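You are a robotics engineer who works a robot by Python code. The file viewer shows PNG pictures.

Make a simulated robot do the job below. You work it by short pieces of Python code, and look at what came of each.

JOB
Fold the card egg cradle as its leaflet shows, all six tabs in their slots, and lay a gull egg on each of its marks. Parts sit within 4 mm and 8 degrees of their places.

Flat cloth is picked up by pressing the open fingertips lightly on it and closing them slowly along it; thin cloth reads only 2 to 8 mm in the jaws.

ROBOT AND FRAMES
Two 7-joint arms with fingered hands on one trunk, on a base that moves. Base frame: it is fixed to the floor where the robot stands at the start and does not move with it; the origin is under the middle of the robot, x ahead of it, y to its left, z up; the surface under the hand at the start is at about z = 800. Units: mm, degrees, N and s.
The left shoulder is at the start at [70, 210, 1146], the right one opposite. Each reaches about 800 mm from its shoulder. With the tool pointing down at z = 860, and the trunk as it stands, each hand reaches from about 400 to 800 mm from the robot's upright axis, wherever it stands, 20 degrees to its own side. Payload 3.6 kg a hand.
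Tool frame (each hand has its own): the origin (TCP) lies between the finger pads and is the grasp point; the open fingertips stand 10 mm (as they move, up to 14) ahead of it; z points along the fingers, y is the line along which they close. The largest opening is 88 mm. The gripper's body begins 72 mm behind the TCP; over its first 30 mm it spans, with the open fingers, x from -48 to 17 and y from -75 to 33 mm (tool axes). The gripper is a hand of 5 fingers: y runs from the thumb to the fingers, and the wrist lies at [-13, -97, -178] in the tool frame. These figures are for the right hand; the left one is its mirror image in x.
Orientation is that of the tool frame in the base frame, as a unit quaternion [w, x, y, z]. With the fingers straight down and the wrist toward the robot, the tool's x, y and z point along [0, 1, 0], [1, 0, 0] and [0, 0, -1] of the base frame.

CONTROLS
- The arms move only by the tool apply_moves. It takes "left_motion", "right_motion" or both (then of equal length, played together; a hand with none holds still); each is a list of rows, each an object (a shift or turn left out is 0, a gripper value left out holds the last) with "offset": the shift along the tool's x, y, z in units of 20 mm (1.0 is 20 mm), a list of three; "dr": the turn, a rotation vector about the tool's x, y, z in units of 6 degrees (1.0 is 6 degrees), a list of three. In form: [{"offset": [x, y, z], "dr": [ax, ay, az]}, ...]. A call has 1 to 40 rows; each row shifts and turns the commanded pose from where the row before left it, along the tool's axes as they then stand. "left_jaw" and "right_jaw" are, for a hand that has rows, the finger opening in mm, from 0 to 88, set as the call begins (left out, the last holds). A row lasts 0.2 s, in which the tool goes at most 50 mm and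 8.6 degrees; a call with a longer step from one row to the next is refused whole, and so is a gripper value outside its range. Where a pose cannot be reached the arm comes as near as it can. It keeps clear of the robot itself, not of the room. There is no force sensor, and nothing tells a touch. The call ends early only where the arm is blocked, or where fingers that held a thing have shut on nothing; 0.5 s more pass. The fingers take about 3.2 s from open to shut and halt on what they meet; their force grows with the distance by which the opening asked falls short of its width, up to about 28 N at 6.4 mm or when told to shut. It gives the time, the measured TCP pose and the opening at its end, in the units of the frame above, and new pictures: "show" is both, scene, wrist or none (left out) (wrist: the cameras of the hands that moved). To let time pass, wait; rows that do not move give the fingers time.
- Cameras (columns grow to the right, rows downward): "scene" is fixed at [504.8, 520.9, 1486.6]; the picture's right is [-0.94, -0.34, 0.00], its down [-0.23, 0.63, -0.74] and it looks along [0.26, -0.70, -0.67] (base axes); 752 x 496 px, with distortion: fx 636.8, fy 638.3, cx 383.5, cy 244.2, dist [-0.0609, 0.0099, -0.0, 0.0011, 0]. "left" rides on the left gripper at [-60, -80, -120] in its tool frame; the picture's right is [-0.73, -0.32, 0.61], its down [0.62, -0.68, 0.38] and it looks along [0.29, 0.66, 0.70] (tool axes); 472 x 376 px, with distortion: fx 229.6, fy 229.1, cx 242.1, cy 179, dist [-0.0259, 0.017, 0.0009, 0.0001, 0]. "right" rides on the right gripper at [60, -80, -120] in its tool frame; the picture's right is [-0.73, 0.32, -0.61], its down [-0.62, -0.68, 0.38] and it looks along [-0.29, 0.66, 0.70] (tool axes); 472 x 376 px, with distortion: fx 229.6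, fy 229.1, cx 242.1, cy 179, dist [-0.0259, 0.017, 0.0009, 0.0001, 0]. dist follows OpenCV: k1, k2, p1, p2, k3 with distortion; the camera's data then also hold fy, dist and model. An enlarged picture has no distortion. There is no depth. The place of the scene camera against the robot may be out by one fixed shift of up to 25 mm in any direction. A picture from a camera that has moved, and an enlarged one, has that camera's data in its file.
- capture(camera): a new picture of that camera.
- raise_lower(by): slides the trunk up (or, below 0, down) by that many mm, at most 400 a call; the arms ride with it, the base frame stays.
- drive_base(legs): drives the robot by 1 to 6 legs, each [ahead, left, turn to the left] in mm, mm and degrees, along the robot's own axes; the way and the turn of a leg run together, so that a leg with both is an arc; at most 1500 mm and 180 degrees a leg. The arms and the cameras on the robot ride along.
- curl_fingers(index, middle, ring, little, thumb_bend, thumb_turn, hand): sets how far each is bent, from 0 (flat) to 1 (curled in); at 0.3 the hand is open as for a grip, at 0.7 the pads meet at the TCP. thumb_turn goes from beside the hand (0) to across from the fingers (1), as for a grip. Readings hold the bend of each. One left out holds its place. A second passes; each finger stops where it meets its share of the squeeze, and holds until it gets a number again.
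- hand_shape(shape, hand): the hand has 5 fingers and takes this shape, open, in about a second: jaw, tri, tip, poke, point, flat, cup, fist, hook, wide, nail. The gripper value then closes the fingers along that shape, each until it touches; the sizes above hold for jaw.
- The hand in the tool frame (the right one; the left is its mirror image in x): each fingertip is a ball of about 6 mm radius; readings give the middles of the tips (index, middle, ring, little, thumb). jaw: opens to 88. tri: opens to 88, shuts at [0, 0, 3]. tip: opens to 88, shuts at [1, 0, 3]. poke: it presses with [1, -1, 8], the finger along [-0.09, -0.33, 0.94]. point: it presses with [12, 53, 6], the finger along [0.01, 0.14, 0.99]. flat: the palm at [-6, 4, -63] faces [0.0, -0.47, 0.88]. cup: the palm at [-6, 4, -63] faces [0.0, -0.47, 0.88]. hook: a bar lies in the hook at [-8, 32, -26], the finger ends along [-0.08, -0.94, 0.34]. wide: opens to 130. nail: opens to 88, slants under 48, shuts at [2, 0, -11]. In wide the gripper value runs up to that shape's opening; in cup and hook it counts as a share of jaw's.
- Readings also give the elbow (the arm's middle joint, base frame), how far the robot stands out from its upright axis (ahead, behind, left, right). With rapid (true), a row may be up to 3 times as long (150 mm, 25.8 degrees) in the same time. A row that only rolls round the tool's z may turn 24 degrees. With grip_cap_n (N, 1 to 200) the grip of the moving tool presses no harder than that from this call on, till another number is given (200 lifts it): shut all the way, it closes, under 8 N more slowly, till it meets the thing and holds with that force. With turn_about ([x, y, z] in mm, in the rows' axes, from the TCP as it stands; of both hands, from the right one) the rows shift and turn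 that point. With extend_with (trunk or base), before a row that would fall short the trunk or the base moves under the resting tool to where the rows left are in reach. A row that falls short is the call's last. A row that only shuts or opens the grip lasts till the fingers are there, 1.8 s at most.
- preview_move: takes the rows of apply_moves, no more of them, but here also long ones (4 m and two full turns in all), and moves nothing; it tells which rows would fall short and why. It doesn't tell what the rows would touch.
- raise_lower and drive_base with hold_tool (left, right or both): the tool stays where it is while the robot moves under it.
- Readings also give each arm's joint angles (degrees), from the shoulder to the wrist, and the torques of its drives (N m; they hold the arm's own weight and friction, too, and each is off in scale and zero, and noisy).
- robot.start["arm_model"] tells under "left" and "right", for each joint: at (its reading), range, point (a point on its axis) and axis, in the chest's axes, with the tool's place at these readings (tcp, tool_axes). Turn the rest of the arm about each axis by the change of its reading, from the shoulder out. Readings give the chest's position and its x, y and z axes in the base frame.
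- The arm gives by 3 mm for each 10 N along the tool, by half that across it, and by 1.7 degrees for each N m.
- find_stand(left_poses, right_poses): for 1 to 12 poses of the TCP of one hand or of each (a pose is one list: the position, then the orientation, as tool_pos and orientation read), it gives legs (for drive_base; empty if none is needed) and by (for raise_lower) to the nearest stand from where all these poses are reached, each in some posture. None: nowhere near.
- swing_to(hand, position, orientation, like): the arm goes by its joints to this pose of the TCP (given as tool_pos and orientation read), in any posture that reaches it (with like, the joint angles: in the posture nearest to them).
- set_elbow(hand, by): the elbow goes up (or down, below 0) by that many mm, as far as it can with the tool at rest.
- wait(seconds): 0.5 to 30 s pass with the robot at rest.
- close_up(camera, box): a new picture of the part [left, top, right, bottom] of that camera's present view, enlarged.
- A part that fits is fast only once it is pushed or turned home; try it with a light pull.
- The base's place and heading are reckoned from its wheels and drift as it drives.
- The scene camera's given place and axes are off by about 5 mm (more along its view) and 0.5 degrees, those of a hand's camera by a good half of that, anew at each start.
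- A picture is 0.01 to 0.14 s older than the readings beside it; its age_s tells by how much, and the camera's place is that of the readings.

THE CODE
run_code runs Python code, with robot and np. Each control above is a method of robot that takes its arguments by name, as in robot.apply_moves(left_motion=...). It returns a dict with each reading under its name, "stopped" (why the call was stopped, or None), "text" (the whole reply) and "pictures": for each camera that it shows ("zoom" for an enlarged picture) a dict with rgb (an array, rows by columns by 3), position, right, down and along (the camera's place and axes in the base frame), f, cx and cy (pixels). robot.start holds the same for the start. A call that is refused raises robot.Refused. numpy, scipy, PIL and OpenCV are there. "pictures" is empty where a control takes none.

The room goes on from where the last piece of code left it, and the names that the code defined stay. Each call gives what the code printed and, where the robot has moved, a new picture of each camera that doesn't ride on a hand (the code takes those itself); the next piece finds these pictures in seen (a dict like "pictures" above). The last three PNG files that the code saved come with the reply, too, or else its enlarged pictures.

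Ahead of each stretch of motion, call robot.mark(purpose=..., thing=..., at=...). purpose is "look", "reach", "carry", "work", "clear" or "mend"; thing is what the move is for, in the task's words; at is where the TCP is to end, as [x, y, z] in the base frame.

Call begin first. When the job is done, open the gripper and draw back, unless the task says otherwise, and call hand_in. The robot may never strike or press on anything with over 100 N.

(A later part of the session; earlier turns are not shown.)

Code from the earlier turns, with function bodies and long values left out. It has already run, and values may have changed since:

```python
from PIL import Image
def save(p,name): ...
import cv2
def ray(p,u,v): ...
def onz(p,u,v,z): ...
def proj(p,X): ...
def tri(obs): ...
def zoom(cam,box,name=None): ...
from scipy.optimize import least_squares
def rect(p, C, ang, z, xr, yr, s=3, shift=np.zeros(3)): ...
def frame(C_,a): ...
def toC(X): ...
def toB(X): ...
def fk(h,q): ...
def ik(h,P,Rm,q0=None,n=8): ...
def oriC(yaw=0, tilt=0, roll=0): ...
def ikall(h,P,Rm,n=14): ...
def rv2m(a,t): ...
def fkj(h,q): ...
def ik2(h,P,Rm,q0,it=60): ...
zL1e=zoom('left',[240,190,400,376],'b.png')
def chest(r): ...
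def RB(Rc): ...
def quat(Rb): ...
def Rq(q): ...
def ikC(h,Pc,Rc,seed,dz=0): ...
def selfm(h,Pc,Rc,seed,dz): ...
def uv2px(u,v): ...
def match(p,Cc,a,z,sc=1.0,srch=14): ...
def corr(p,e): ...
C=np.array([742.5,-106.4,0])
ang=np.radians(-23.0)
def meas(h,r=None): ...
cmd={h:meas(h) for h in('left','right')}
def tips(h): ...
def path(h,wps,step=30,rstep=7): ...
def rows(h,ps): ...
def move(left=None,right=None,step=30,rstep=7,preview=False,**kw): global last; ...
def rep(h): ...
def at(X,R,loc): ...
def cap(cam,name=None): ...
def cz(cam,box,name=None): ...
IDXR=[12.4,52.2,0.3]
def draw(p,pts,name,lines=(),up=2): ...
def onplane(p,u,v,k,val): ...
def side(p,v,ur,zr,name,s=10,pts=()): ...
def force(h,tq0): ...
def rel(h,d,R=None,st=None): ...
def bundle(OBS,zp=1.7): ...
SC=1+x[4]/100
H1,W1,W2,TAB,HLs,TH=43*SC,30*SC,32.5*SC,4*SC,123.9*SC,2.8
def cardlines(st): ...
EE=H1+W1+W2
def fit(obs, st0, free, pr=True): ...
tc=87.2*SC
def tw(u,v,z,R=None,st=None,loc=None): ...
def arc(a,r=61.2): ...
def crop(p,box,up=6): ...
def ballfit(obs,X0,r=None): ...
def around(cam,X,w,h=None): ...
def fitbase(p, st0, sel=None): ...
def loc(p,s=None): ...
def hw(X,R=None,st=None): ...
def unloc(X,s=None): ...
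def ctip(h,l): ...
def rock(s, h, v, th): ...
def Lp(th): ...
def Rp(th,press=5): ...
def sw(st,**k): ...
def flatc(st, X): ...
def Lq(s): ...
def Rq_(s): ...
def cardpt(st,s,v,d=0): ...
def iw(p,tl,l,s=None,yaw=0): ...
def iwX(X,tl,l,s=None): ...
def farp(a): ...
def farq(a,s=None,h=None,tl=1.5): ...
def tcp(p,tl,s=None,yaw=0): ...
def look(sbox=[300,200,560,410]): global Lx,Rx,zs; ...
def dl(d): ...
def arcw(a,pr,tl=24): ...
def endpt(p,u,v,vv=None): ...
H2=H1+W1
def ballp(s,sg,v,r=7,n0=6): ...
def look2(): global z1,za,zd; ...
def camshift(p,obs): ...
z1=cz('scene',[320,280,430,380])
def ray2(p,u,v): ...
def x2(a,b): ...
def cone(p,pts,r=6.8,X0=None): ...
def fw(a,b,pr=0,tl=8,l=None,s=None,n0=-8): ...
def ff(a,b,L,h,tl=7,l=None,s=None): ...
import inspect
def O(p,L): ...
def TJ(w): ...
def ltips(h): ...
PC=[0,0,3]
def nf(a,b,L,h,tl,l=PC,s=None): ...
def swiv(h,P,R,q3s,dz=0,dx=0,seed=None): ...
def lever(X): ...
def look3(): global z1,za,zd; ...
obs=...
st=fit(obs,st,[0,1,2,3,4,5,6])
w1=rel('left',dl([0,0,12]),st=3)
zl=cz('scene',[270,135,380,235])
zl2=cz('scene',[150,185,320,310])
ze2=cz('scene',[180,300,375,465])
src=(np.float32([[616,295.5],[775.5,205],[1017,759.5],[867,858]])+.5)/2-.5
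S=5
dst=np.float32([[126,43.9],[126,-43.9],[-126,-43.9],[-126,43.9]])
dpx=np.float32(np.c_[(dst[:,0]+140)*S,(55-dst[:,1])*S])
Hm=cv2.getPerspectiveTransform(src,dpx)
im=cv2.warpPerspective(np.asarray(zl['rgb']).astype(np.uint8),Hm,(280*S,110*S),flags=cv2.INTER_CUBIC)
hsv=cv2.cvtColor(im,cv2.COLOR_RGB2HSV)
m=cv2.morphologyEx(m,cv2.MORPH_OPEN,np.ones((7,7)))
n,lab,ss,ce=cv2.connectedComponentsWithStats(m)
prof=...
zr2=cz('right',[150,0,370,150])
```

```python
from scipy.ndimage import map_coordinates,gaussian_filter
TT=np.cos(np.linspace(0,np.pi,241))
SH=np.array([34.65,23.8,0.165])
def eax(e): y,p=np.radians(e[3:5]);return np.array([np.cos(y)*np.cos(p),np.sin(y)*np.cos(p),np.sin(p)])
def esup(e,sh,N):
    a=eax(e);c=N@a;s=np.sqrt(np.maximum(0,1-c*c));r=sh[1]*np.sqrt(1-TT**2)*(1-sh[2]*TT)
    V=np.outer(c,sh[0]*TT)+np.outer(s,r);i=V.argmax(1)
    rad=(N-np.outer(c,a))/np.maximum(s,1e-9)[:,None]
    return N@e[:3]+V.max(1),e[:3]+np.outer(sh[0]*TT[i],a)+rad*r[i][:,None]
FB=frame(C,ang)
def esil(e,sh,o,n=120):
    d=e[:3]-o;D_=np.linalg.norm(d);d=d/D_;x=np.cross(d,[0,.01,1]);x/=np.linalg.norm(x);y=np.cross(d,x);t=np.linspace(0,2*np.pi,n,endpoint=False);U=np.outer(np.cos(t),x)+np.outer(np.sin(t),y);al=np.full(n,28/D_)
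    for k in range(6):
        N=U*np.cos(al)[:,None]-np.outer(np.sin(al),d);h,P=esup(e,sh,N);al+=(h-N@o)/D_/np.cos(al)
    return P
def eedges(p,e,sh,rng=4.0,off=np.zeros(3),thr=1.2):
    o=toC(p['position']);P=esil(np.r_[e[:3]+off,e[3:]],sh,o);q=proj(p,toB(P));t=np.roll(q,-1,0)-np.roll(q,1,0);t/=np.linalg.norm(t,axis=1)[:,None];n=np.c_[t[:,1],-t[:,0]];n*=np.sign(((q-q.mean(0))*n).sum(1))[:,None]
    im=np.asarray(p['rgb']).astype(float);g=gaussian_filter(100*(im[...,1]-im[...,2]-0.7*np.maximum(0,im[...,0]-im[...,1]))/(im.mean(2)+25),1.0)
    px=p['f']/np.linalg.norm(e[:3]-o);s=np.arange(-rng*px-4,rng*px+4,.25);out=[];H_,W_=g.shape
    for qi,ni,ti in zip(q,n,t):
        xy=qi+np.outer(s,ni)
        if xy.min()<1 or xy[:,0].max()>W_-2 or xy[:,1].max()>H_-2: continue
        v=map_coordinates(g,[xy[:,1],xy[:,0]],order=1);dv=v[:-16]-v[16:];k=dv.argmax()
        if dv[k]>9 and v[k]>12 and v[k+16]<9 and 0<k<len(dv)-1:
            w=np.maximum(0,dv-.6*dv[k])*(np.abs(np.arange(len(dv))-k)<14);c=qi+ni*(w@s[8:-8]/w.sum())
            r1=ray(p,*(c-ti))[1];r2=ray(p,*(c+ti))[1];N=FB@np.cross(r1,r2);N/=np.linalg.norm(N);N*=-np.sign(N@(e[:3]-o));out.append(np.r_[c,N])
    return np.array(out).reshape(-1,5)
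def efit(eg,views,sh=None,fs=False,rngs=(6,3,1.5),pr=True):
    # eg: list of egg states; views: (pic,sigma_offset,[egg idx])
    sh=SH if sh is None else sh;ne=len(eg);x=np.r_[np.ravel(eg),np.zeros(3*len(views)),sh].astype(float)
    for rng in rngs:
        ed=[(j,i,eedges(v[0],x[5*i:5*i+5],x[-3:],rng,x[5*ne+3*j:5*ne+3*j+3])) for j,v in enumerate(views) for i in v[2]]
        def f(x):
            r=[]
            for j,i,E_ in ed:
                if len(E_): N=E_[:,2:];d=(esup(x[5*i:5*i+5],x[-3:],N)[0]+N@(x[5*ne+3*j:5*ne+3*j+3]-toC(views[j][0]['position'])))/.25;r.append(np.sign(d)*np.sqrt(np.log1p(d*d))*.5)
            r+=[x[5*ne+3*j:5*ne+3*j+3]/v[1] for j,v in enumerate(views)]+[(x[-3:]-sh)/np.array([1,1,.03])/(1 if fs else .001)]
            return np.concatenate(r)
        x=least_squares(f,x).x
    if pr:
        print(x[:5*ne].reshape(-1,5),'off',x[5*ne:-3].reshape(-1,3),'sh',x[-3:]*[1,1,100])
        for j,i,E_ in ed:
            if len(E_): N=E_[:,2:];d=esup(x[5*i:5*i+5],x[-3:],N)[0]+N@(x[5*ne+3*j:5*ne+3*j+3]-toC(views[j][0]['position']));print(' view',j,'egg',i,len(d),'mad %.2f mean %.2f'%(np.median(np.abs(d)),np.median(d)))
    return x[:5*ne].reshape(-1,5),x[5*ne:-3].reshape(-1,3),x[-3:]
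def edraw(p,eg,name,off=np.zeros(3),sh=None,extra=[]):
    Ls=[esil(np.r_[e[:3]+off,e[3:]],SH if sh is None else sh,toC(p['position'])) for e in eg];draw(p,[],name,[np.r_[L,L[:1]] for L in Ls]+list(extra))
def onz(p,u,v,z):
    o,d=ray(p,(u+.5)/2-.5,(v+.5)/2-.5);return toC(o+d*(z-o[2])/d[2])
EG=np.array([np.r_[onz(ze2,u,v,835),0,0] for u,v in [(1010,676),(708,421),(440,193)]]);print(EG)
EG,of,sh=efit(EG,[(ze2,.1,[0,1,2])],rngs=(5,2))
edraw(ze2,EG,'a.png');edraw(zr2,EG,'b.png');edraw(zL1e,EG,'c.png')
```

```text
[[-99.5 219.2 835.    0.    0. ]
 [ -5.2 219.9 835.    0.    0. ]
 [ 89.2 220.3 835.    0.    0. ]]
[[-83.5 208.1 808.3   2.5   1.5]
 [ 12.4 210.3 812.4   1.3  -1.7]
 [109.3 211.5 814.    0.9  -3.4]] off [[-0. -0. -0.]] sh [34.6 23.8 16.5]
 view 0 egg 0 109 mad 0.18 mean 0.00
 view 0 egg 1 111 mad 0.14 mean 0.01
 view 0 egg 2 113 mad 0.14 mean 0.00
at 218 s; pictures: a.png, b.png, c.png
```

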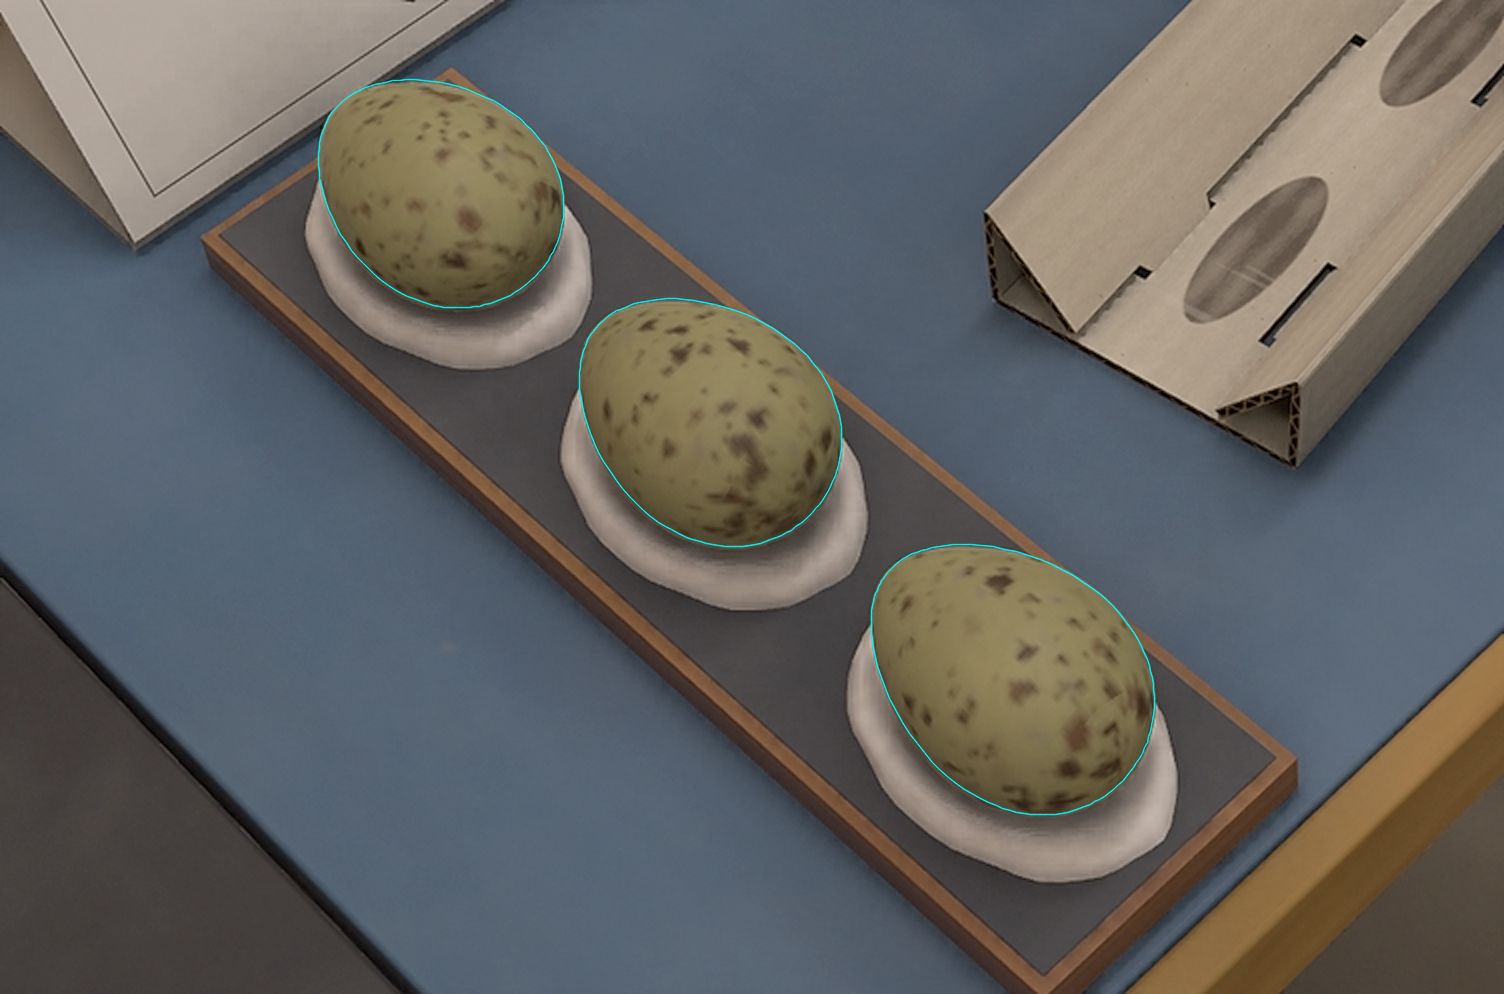

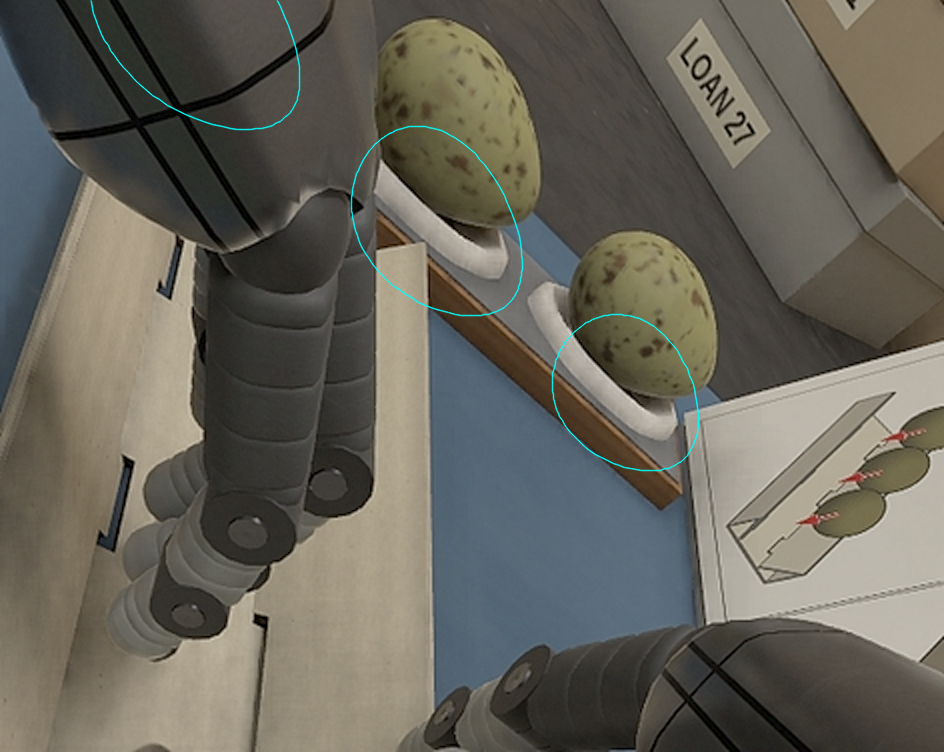

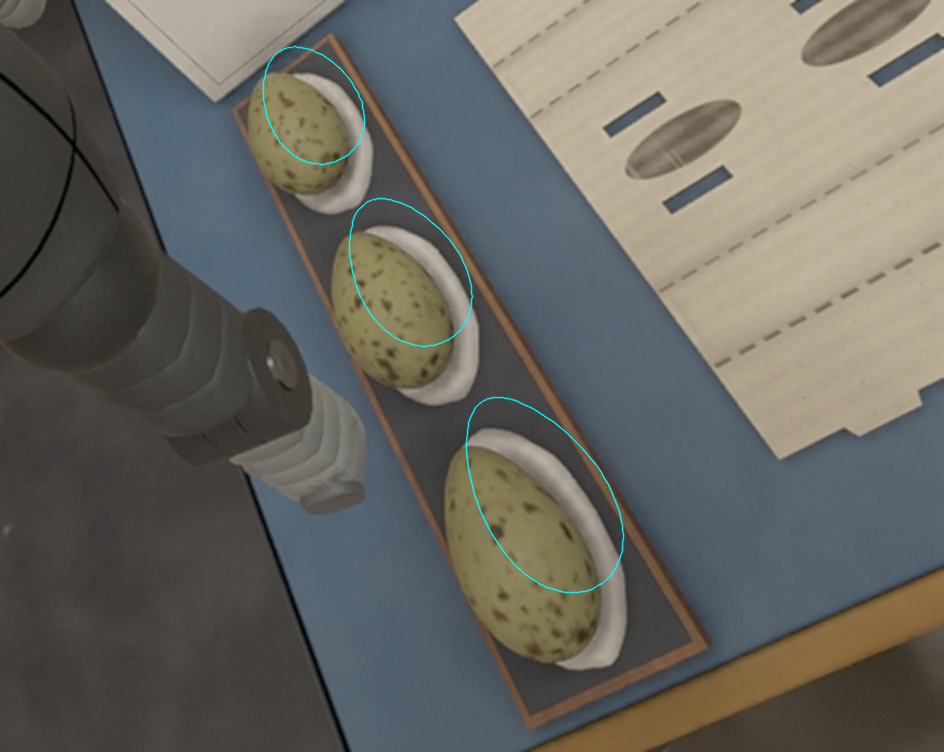

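```python
o=toC(ze2['position'])
for e in EG: e[:3]=o+(e[:3]-o)*(836-o[2])/(e[2]-o[2])
SH=np.array([33.5,23.0,.165])
EG,of,SH=efit(EG,[(ze2,.1,[0,1,2]),(zr2,2,[1,2]),(zL1e,2,[0,1,2])],fs=True,rngs=(7,3,1.5))
edraw(ze2,EG,'a.png');edraw(zr2,EG,'b.png',of[1]);edraw(zL1e,EG,'c.png',of[2])
```

```text
[[-97.2 218.9 835.1   0.4  -3.5]
 [ -2.1 219.3 834.7   0.4  -4.3]
 [ 92.8 219.8 834.8   0.1  -4.5]] off [[-0.   0.   0. ]
 [ 1.4 -1.2  1.9]
 [-0.8  0.7 -2.6]] sh [34.2 22.9 20.7]
 view 0 egg 0 109 mad 0.14 mean 0.04
 view 0 egg 1 112 mad 0.13 mean -0.01
 view 0 egg 2 113 mad 0.13 mean -0.01
 view 1 egg 1 99 mad 0.16 mean 0.03
 view 1 egg 2 111 mad 0.26 mean -0.01
 view 2 egg 0 119 mad 0.16 mean -0.06
 view 2 egg 1 120 mad 0.18 mean 0.01
 view 2 egg 2 120 mad 0.18 mean 0.04
at 218 s; pictures: a.png, b.png, c.png
```

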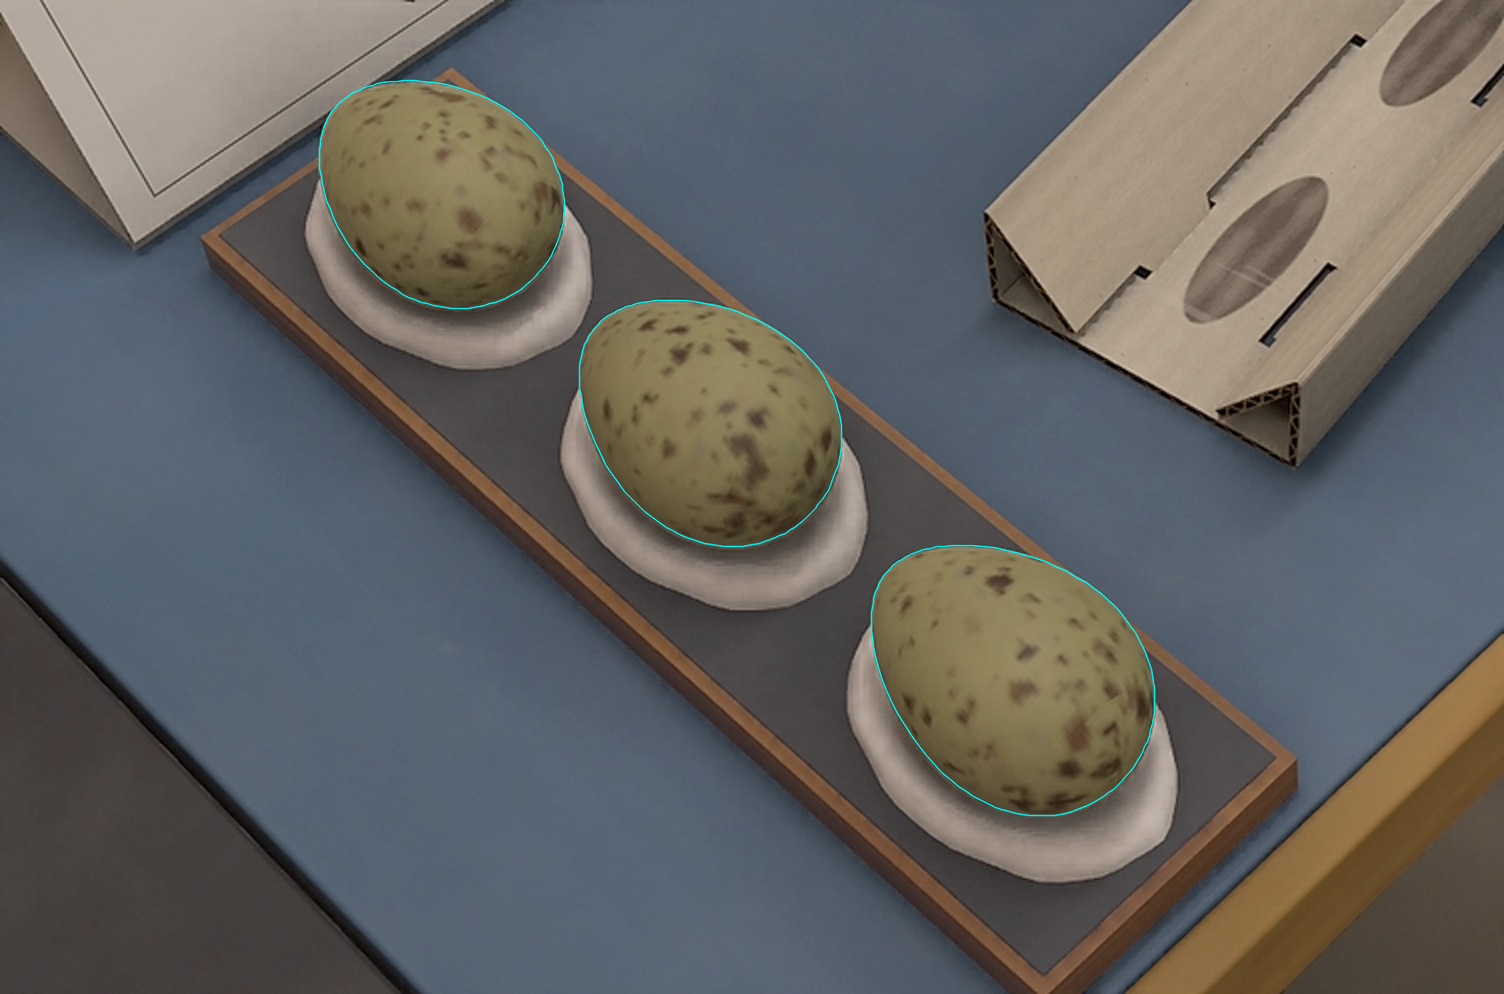

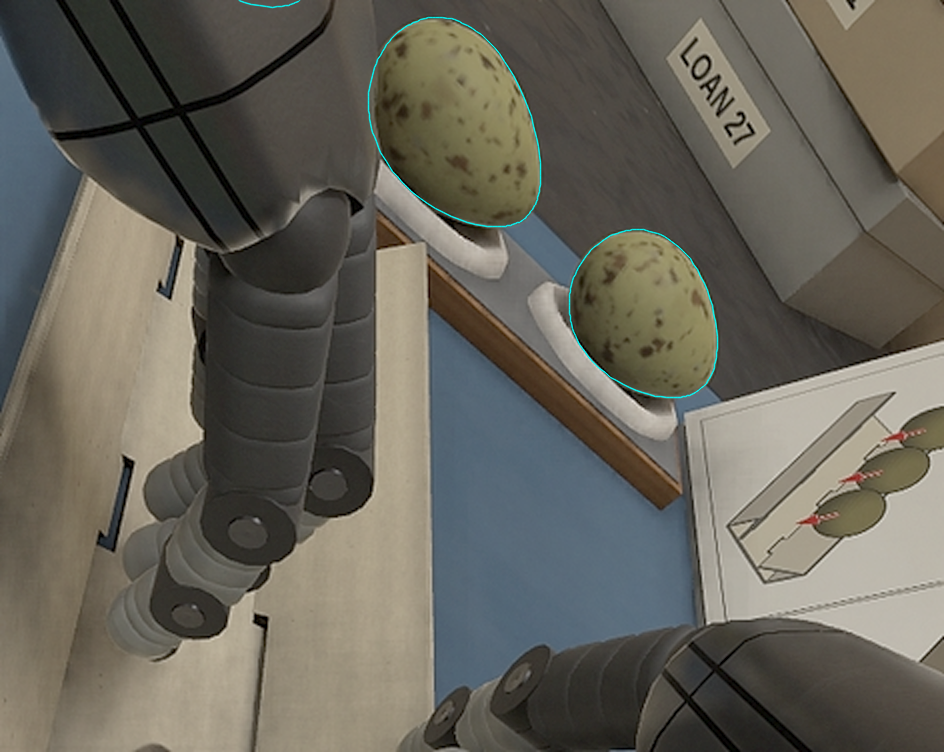

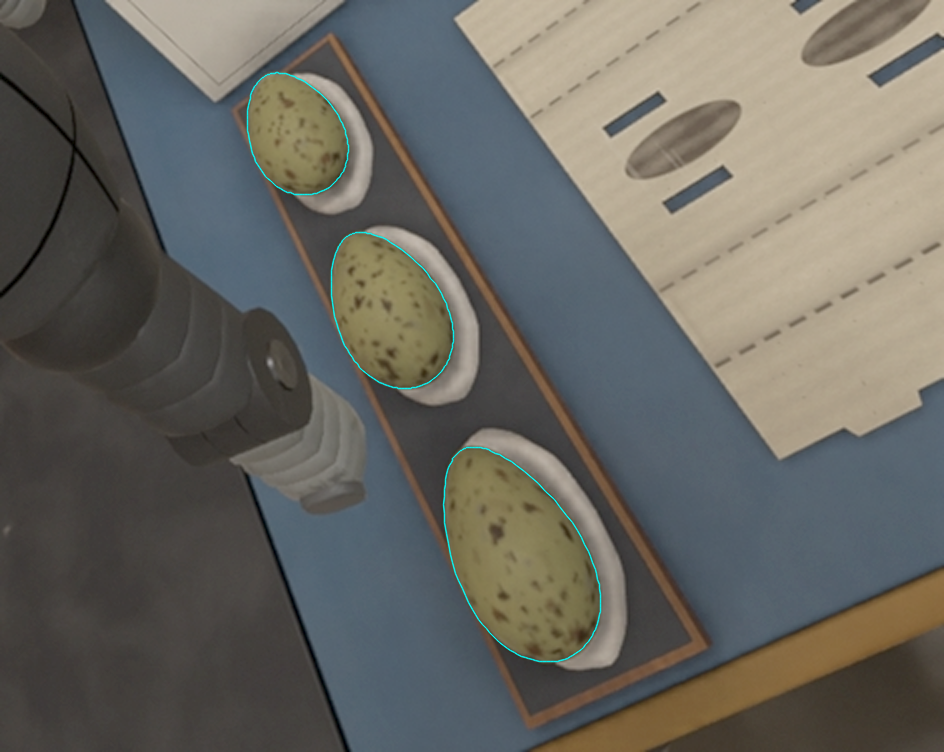

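```python
q3s=range(-26,-127,-20)
def pickpose(e,dz=0):
    R=oriC(-90+e[3]);return (at(e[:3]-5.5*eax(e)+[0,0,7.5+dz],R,PC),R)
def placepose(v,dz=0):
    R=oriC(st[2]);return (at(loc([0,v-5.5,832.7+dz]),R,PC),R)
poses=[('p-',placepose(-80.9)),('p-up',placepose(-80.9,60)),('p+',placepose(80.9)),('p+up',placepose(80.9,60)),('mid',(np.array([-40,160,900]),oriC(-45))),('e1up',pickpose(EG[0],60)),('e1',pickpose(EG[0])),('e2',pickpose(EG[1])),('e3',pickpose(EG[2]))]
for dz in [-100,-160]:
    print('dz',dz);seed=None
    for nm,w in poses:
        o=swiv('left',w[0],w[1],q3s,dz,seed=seed);seed=o[0,:7]
        print(nm,'cost %.0f'%o[:,7].max(),'q4',o[2,3].round(),'q6',o[:,5].round(),'q2',o[:,1].round(),'q5',o[:,4].round(),'q7',o[:,6].round())
```

```text
dz -100
p- cost 0 q4 89.0 q6 [-71. -80. -83. -81. -76. -67.] q2 [-15.   1.  11.  14.  13.   5.] q5 [-32. -16.  -1.  12.  25.  37.] q7 [ 36.  55.  73.  90. 105. 121.]
p-up cost 0 q4 98.0 q6 [-81. -90. -92. -88. -81. -69.] q2 [-18.   1.  12.  16.  15.   6.] q5 [-32. -13.   4.  19.  32.  44.] q7 [ 30.  53.  73.  90. 106. 122.]
p+ cost 0 q4 109.0 q6 [-74. -75. -74. -72. -69. -64.] q2 [16. 32. 40. 43. 42. 36.] q5 [-7.  2.  8. 12. 16. 20.] q7 [ 39.  60.  76.  89. 102. 116.]
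p+up cost 0 q4 117.0 q6 [-86. -85. -82. -78. -74. -68.] q2 [18. 35. 43. 46. 45. 39.] q5 [-3.  7. 14. 19. 24. 27.] q7 [ 38.  60.  75.  88. 100. 114.]
mid cost 0 q4 109.0 q6 [-59. -48. -40. -33. -26. -19.] q2 [49. 60. 64. 66. 65. 62.] q5 [60. 64. 66. 66. 66. 63.] q7 [-16.  -8.  -3.   2.   8.  17.]
e1up cost 0 q4 101.0 q6 [-74. -64. -57. -52. -48. -43.] q2 [60. 68. 71. 73. 72. 70.] q5 [ 95. 103. 110. 115. 121. 129.] q7 [-73. -75. -77. -80. -83. -88.]
e1 cost 0 q4 93.0 q6 [-72. -62. -54. -48. -42. -37.] q2 [53. 61. 66. 67. 67. 64.] q5 [ 90. 100. 108. 116. 125. 137.] q7 [-80. -81. -83. -86. -91. -98.]
e2 cost 0 q4 68.0 q6 [-84. -74. -65. -58. -52. -48.] q2 [38. 45. 50. 52. 51. 48.] q5 [ 81.  96. 109. 122. 136. 153.] q7 [ -88.  -88.  -90.  -93.  -99. -107.]
e3 cost 33 q4 11.0 q6 [-82. -80. -78. -77. -75. -75.] q2 [19. 20. 21. 22. 22. 21.] q5 [ 70.  89. 109. 128. 148. 168.] q7 [-113. -112. -113. -114. -115. -117.]
dz -160
p- cost 0 q4 98.0 q6 [-81. -90. -92. -88. -81. -69.] q2 [-18.   1.  12.  16.  15.   6.] q5 [-32. -13.   4.  19.  32.  44.] q7 [ 30.  53.  73.  90. 106. 122.]
p-up cost 0 q4 104.0 q6 [ -90. -101. -100.  -94.  -84.  -68.] q2 [-21.   1.  13.  17.  15.   7.] q5 [-33. -10.  11.  27.  41.  53.] q7 [ 25.  51.  74.  92. 107. 122.]
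p+ cost 0 q4 117.0 q6 [-86. -85. -82. -78. -74. -68.] q2 [18. 35. 43. 46. 45. 39.] q5 [-3.  7. 14. 19. 24. 27.] q7 [ 38.  60.  75.  88. 100. 114.]
p+up cost 0 q4 124.0 q6 [-97. -94. -89. -84. -77. -69.] q2 [19. 37. 45. 48. 47. 41.] q5 [ 1. 14. 23. 28. 32. 35.] q7 [ 38.  61.  76.  88.  99. 111.]
mid cost 0 q4 115.0 q6 [-64. -53. -45. -39. -33. -26.] q2 [55. 64. 69. 70. 69. 66.] q5 [64. 68. 70. 72. 73. 74.] q7 [-10.  -4.  -0.   3.   6.  10.]
e1up cost 0 q4 107.0 q6 [-76. -67. -62. -58. -54. -50.] q2 [66. 73. 76. 77. 77. 74.] q5 [101. 107. 112. 116. 120. 126.] q7 [-67. -70. -72. -74. -76. -80.]
e1 cost 0 q4 101.0 q6 [-74. -64. -57. -52. -48. -43.] q2 [60. 68. 71. 73. 72. 70.] q5 [ 95. 103. 110. 115. 121. 129.] q7 [-73. -75. -77. -80. -83. -88.]
e2 cost 0 q4 77.0 q6 [-87. -77. -68. -61. -55. -50.] q2 [42. 51. 55. 57. 56. 53.] q5 [ 85.  98. 109. 120. 132. 146.] q7 [-80. -80. -82. -86. -91. -98.]
e3 cost 0 q4 34.0 q6 [-91. -85. -80. -75. -71. -69.] q2 [25. 29. 32. 33. 33. 31.] q5 [ 72.  90. 108. 125. 143. 162.] q7 [ -98.  -97.  -98. -101. -104. -109.]
at 218 s; pictures: none, as the robot has not moved
```

```python
for dz in [0]:
    print('dz',dz);seed=None
    for nm,w in poses[:-1]+[('e3+150',pickpose(EG[2],150))]:
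        o=swiv('left',w[0],w[1],q3s,dz,seed=seed);seed=o[0,:7]
        print(nm,'cost %.0f'%o[:,7].max(),'q4',o[2,3].round(),'q6',o[:,5].round(),'q2',o[:,1].round(),'q5',o[:,4].round(),'q7',o[:,6].round(),'elb',o[3,8:].round())
Lw=[rel('left',[0,3,30],st=15),(np.array([-80,0,892]),oriC(-8,1)),(np.array([-98,160,905]),oriC(-70)),pickpose(EG[0],45)]
X0=ctip('right',IDXR)
Rw=[hw(X0+[0,0,6]),hw(X0+[0,0,12]),hw(X0+[0,0,30]),hw(loc([40,-100,880])),hw(loc([45,-230,890]))]
move(left=Lw+[pickpose(EG[0])],right=Rw,preview=True)
```

```text
dz 0
p- cost 0 q4 68.0 q6 [-55. -61. -65. -66. -63. -59.] q2 [-13.  -2.   5.   8.   6.   1.] q5 [-35. -22.  -9.   3.  16.  28.] q7 [ 48.  63.  77.  91. 105. 119.] elb [ 265.  223. -236.]
p-up cost 0 q4 82.0 q6 [-65. -73. -76. -75. -72. -65.] q2 [-14.   0.   9.  12.  11.   4.] q5 [-32. -18.  -4.   8.  21.  33.] q7 [ 40.  58.  74.  90. 105. 120.] elb [ 283.  247. -217.]
p+ cost 0 q4 89.0 q6 [-55. -58. -59. -59. -58. -56.] q2 [12. 25. 32. 35. 34. 28.] q5 [-12.  -7.  -2.   3.   7.  11.] q7 [ 42.  62.  78.  92. 106. 121.] elb [ 231.  363. -212.]
p+up cost 0 q4 102.0 q6 [-67. -69. -68. -67. -65. -61.] q2 [15. 29. 37. 40. 39. 33.] q5 [-9. -2.  4.  8. 12. 16.] q7 [ 40.  60.  76.  90. 103. 118.] elb [ 238.  387. -186.]
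mid cost 0 q4 94.0 q6 [-51. -39. -30. -23. -15.  -8.] q2 [39. 50. 55. 57. 56. 52.] q5 [56. 61. 64. 64. 59. 37.] q7 [-30. -20. -12.  -3.   9.  41.] elb [ 206.  453. -131.]
e1up cost 0 q4 86.0 q6 [-72. -61. -52. -46. -40. -35.] q2 [48. 57. 61. 63. 62. 59.] q5 [ 87.  98. 108. 118. 129. 144.] q7 [ -85.  -86.  -88.  -92.  -97. -107.] elb [ 191.  470. -111.]
e1 cost 0 q4 73.0 q6 [-70. -60. -51. -44. -39. -34.] q2 [40. 49. 53. 55. 54. 51.] q5 [ 83.  97. 109. 122. 138. 158.] q7 [ -95.  -95.  -97. -102. -109. -121.] elb [ 204.  445. -147.]
e2 cost 0 q4 39.0 q6 [-76. -70. -64. -59. -55. -53.] q2 [27. 32. 35. 36. 36. 33.] q5 [ 76.  94. 111. 129. 148. 168.] q7 [-107. -107. -108. -112. -117. -124.] elb [ 272.  369. -167.]
e3+150 cost 0 q4 30.0 q6 [-90. -85. -80. -75. -72. -70.] q2 [24. 28. 31. 32. 31. 29.] q5 [ 71.  90. 108. 126. 144. 163.] q7 [-101. -100. -101. -103. -106. -111.] elb [326. 347. -98.]
every row is in reach
left fingertips at the last pose, as now bent (base frame): [[715.0, 104.0, 842.0], [728.0, 98.0, 842.0], [741.0, 93.0, 845.0], [751.0, 86.0, 857.0], [748.0, 171.0, 843.0]]
right fingertips at the last pose, as now bent (base frame): [[704.0, -320.0, 891.0], [685.0, -380.0, 939.0], [694.0, -389.0, 944.0], [702.0, -395.0, 947.0], [686.0, -340.0, 914.0]]
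at 218 s; pictures: scene
```

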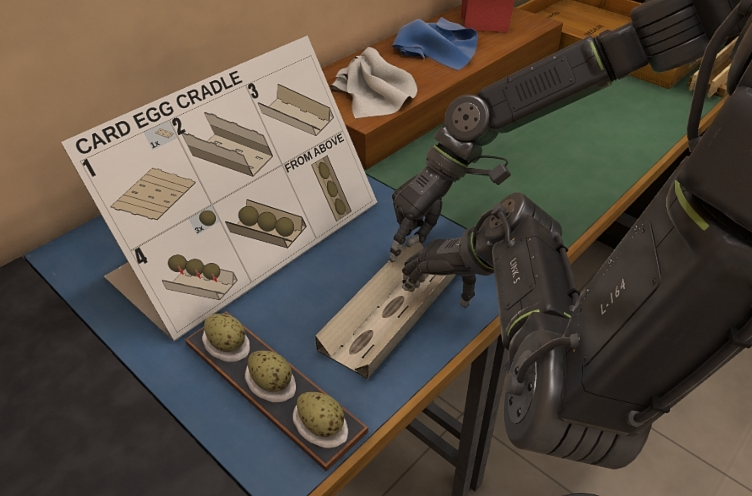

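```python
Rw=[hw(X0+dl([0,3,6])),hw(X0+dl([0,6,12])),hw(X0+dl([0,6,28])),hw(loc([40,-100,880])),hw(loc([45,-230,890]))]
robot.mark(purpose='reach',thing='first gull egg',at=toB(pickpose(EG[0])[0]).tolist())
move(left=Lw,right=Rw,left_jaw=76)
last=robot.hand_shape(shape='tri',hand='left');print(last['left_fingertips'],last['left_gripper_width'])
zc1=around('scene',loc([0,0,815]),200);draw(zc1,[],'a.png',cardlines(st))
zr1=around('right',loc([0,-10,815]),170);draw(zr1,[],'b.png')
za=around('left',EG[0,:3],200);edraw(za,EG[:1],'c.png')
```

```text
left P [-103.3  218.4  889.2] err [-0.5 -0.5 -1.8] [-0.1 -0.1  0.1] w 75.2 
   idx [-107.2  174.7  886.4] thumb [-103.5  263.5  887.1] local [-4.3, 43.7, 2.9] [0.1, -45.1, 2.0] 
   tq [10.56, 5.23, 3.69, 1.49, 0.41, 0.04, 0.05] q [37.1, 60.6, -74.2, 83.9, 112.3, -48.2, -91.7]
right P [  50.9 -266.4  890.7] err [1.3 1.2 0.4] [-0.1  0.2  0. ] w 0.0 
   idx [  52.9 -212.4  890.9] thumb [  43.1 -236.6  913.2] local [10.9, 52.9, -0.3] [14.7, 27.0, -22.5] 
   tq [13.59, 2.29, 4.62, 1.46, 0.52, 0.03, -0.11] q [53.8, 33.5, -81.6, 51.0, 115.7, -48.4, -82.0]
[[-7.3, 51.0, 2.3], [7.2, 49.5, 2.6], [21.1, -5.3, -41.5], [31.1, -8.0, -45.7], [-0.1, -50.0, 0.5]] 86.4
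at 224 s; pictures: scene, a.png, b.png, c.png
```

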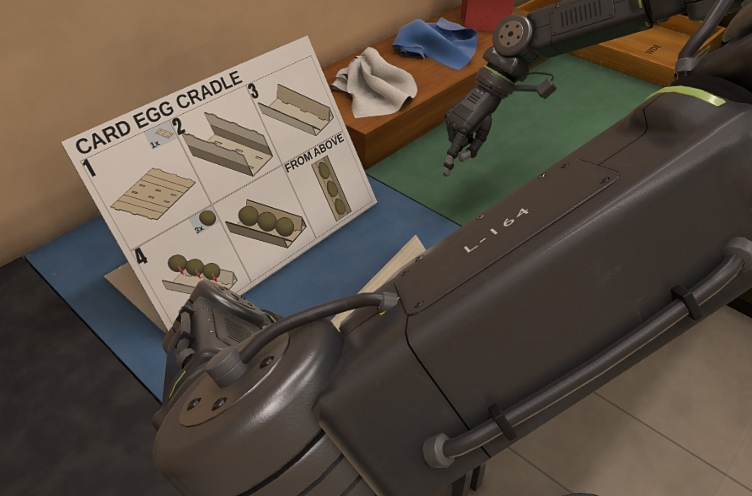

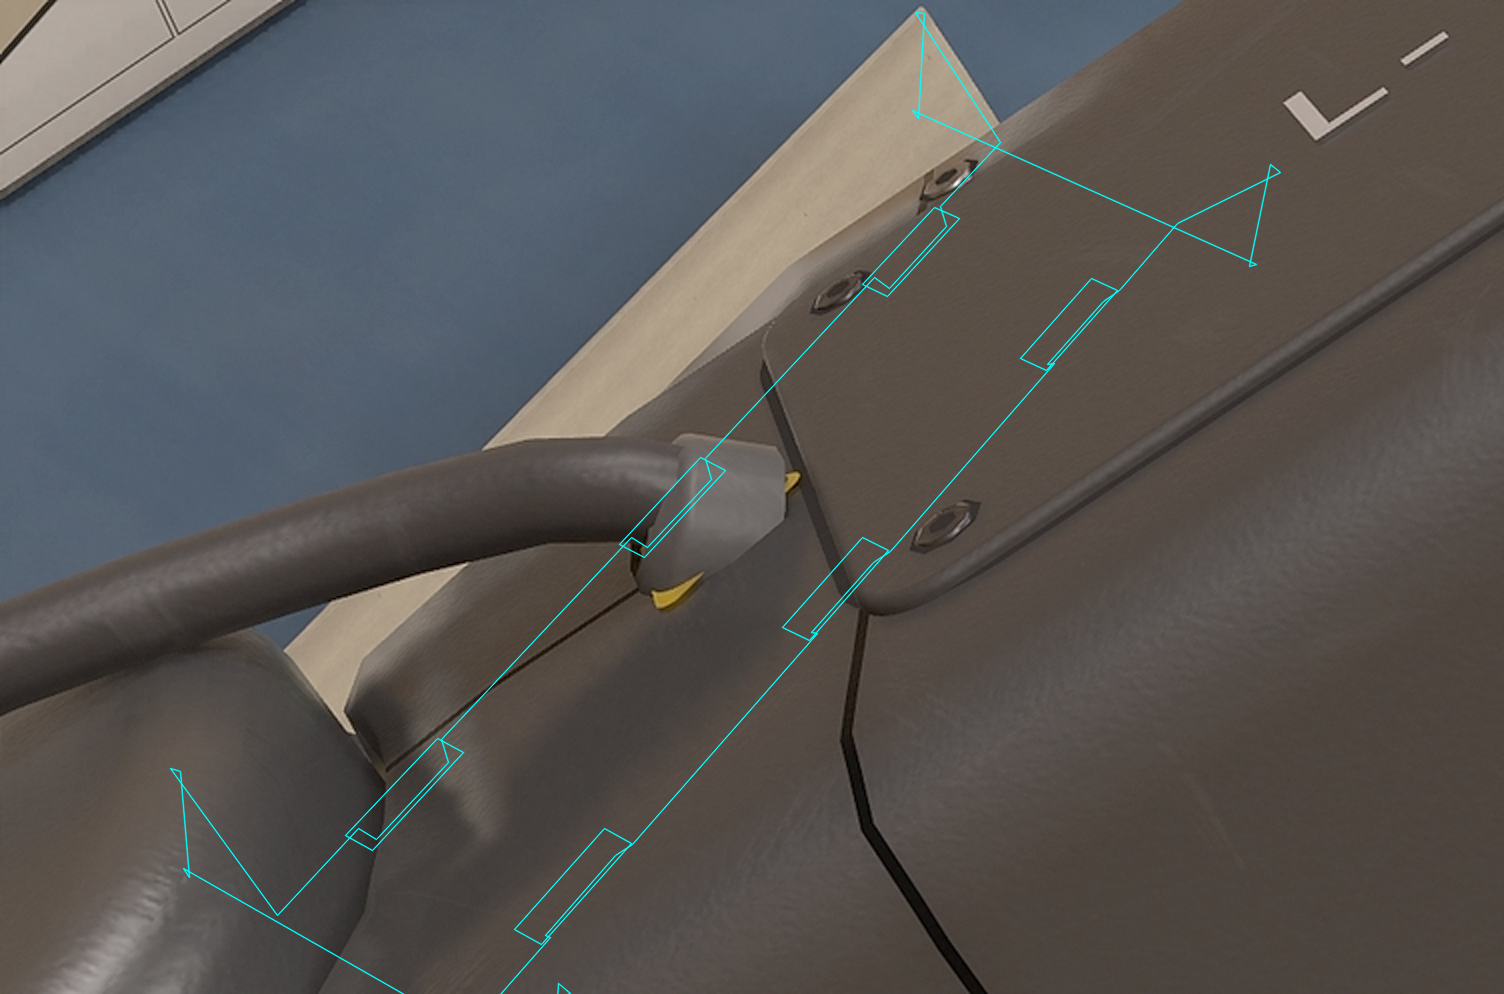

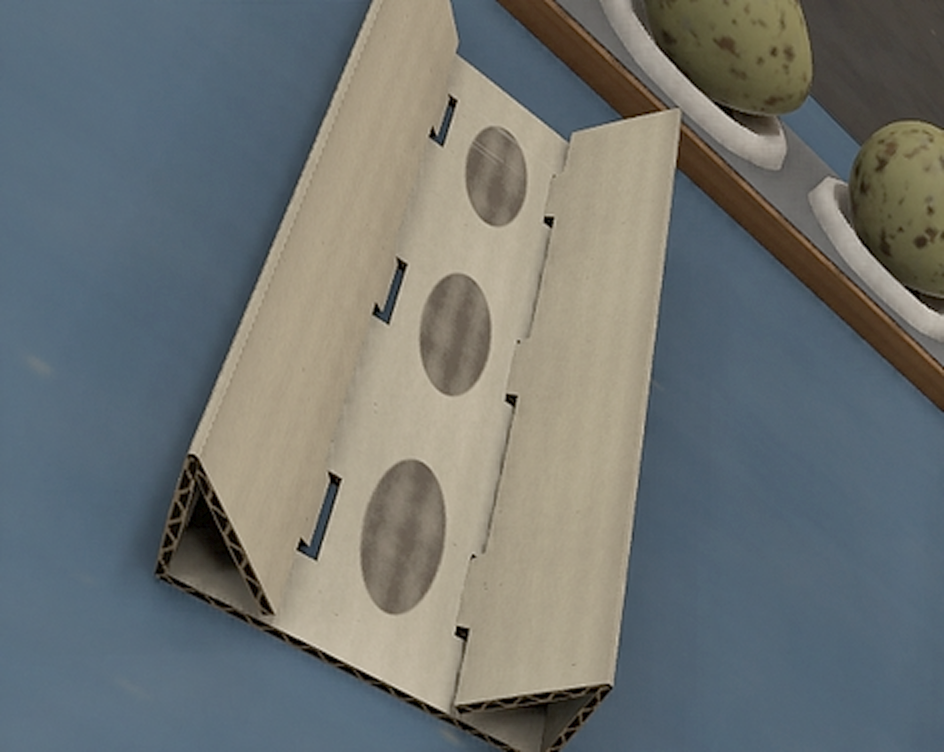

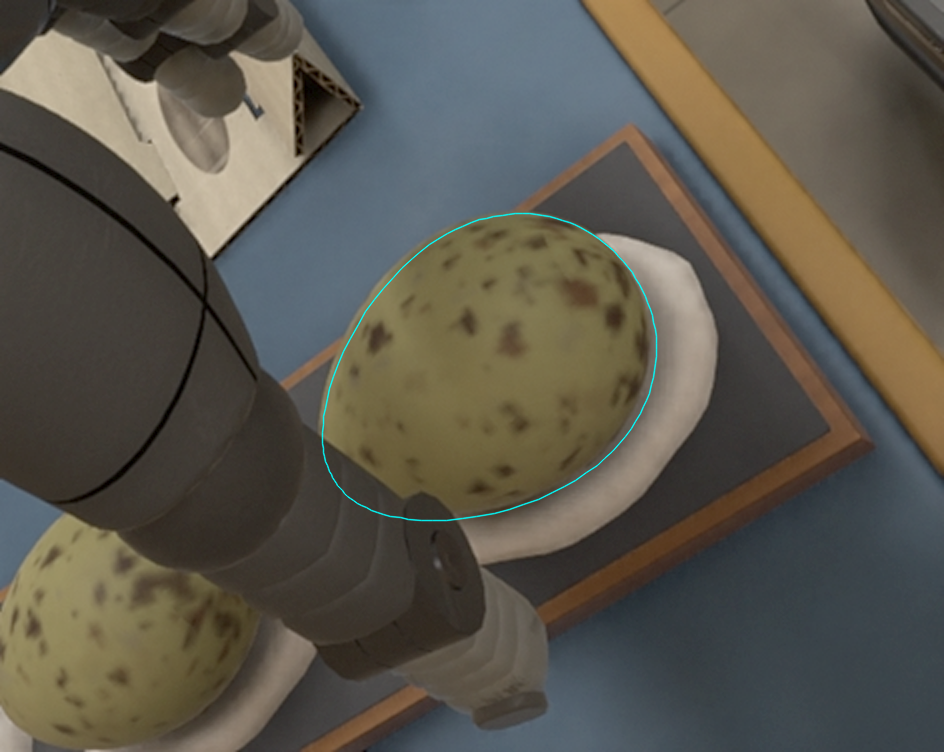

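```python
e_,of,_=efit(EG[:1],[(ze2,.1,[0]),(zL1e,2,[0]),(za,3,[0])],rngs=(3,1.5))
def calib(of):
    # true hand position = reading - offset of the picture
    P,R=meas('left');return P-of
Pt=calib(of[2]);print('hand true',Pt,'cmd',cmd['left'][0])
dcal=Pt-cmd['left'][0];print(dcal)
cmd['left']=(cmd['left'][0]+0.6*dcal,cmd['left'][1])
wp=pickpose(EG[0])
move(left=[wp+(9,)],left_jaw=62)
print(last['left_fingertips'])
za=around('left',EG[0,:3],240);edraw(za,EG[:1],'c.png')
zr1=around('right',EG[0,:3],100);edraw(zr1,EG[:1],'b.png')
```

```text
[[-96.8 218.6 834.2   0.5  -3.4]] off [[ 0.  -0.   0. ]
 [-1.4  0.7 -0.4]
 [ 0.2 -1.3  0.2]] sh [34.2 22.9 20.7]
 view 0 egg 0 110 mad 0.13 mean 0.03
 view 1 egg 0 119 mad 0.15 mean 0.03
 view 2 egg 0 82 mad 0.19 mean 0.01
hand true [-103.7  219.6  889. ] cmd [-102.7  218.9  891. ]
[-0.9  0.7 -2. ]
left P [-102.7  219.3  845.7] err [-0.   0.4 -0.3] [-0.2 -0.   0.1] w 63.0 
   idx [-109.6  182.6  841.9] thumb [-103.3  256.8  842.9] local [-7.1, 36.6, 3.9] [-0.3, -37.5, 2.7] 
   tq [10.53, 4.49, 3.63, 0.85, 0.36, 0.0, 0.0] q [35.3, 54.7, -75.3, 73.7, 115.5, -47.3, -99.3]
[[-7.1, 36.6, 3.9], [7.3, 36.1, 3.0], [21.4, -5.6, -46.5], [31.4, -7.5, -52.6], [-0.3, -37.5, 2.7]]
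Traceback (most recent call last):
  File "code138", line 13, in <module>
    zr1=around('right',EG[0,:3],100);edraw(zr1,EG[:1],'b.png')
  File "code41", line 10, in around
    return cz(cam,[max(0,u-w/2),max(0,v-h/2),min(W_,u+w/2),min(H_,v+h/2)])
  File "code22", line 40, in cz
    def cz(cam,box,name=None): return corr(zoom(cam,box,name),E[cam])
                                           ~~~~^^^^^^^^^^^^^^
  File "code4", line 26, in zoom
    z=robot.close_up(camera=cam,box=[int(b) for b in box])['pictures']['zoom']
      ~~~~~~~~~~~~~~^^^^^^^^^^^^^^^^^^^^^^^^^^^^^^^^^^^^^^
Refused: -10 is not a number from 0 to 376
at 226 s; pictures: scene, c.png
```

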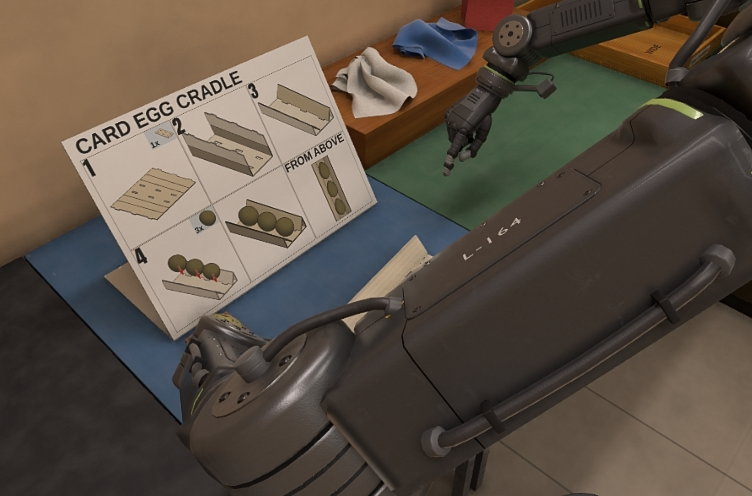

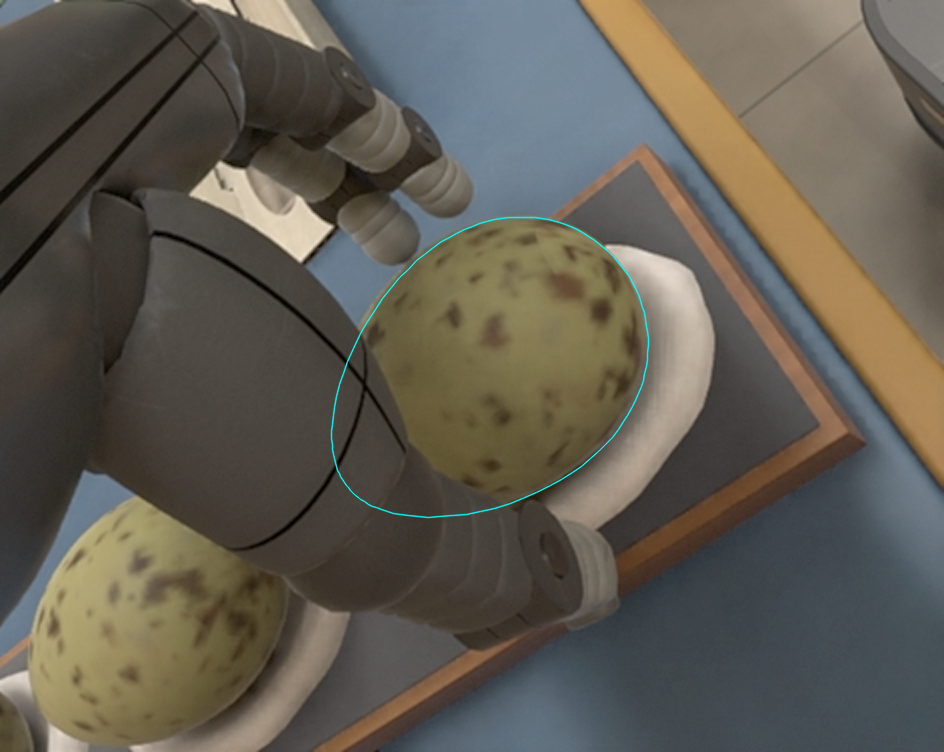

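```python
move(left=[rel('left',[0,0,0])]*2,left_jaw=0,grip_cap_n=6)
print(last['time'],last['left_fingertips'])
za=around('left',EG[0,:3],240);edraw(za,EG[:1],'c.png')
```

```text
left P [-102.6  219.1  845.8] err [ 0.2  0.2 -0.2] [-0.1 -0.1  0.1] w 38.9 
   idx [-108.6  194.8  843. ] thumb [-103.2  246.5  842.7] local [-6.2, 24.3, 2.8] [-0.4, -27.4, 3.1] 
   tq [10.59, 4.91, 3.25, 0.63, 0.22, -0.1, 0.01] q [35.3, 54.7, -75.3, 73.8, 115.4, -47.3, -99.3]
227.7 [[-6.2, 24.3, 2.8], [7.8, 25.2, 2.7], [21.2, -5.3, -51.9], [29.7, -6.6, -57.9], [-0.4, -27.4, 3.1]]
at 228 s; pictures: scene, c.png
```

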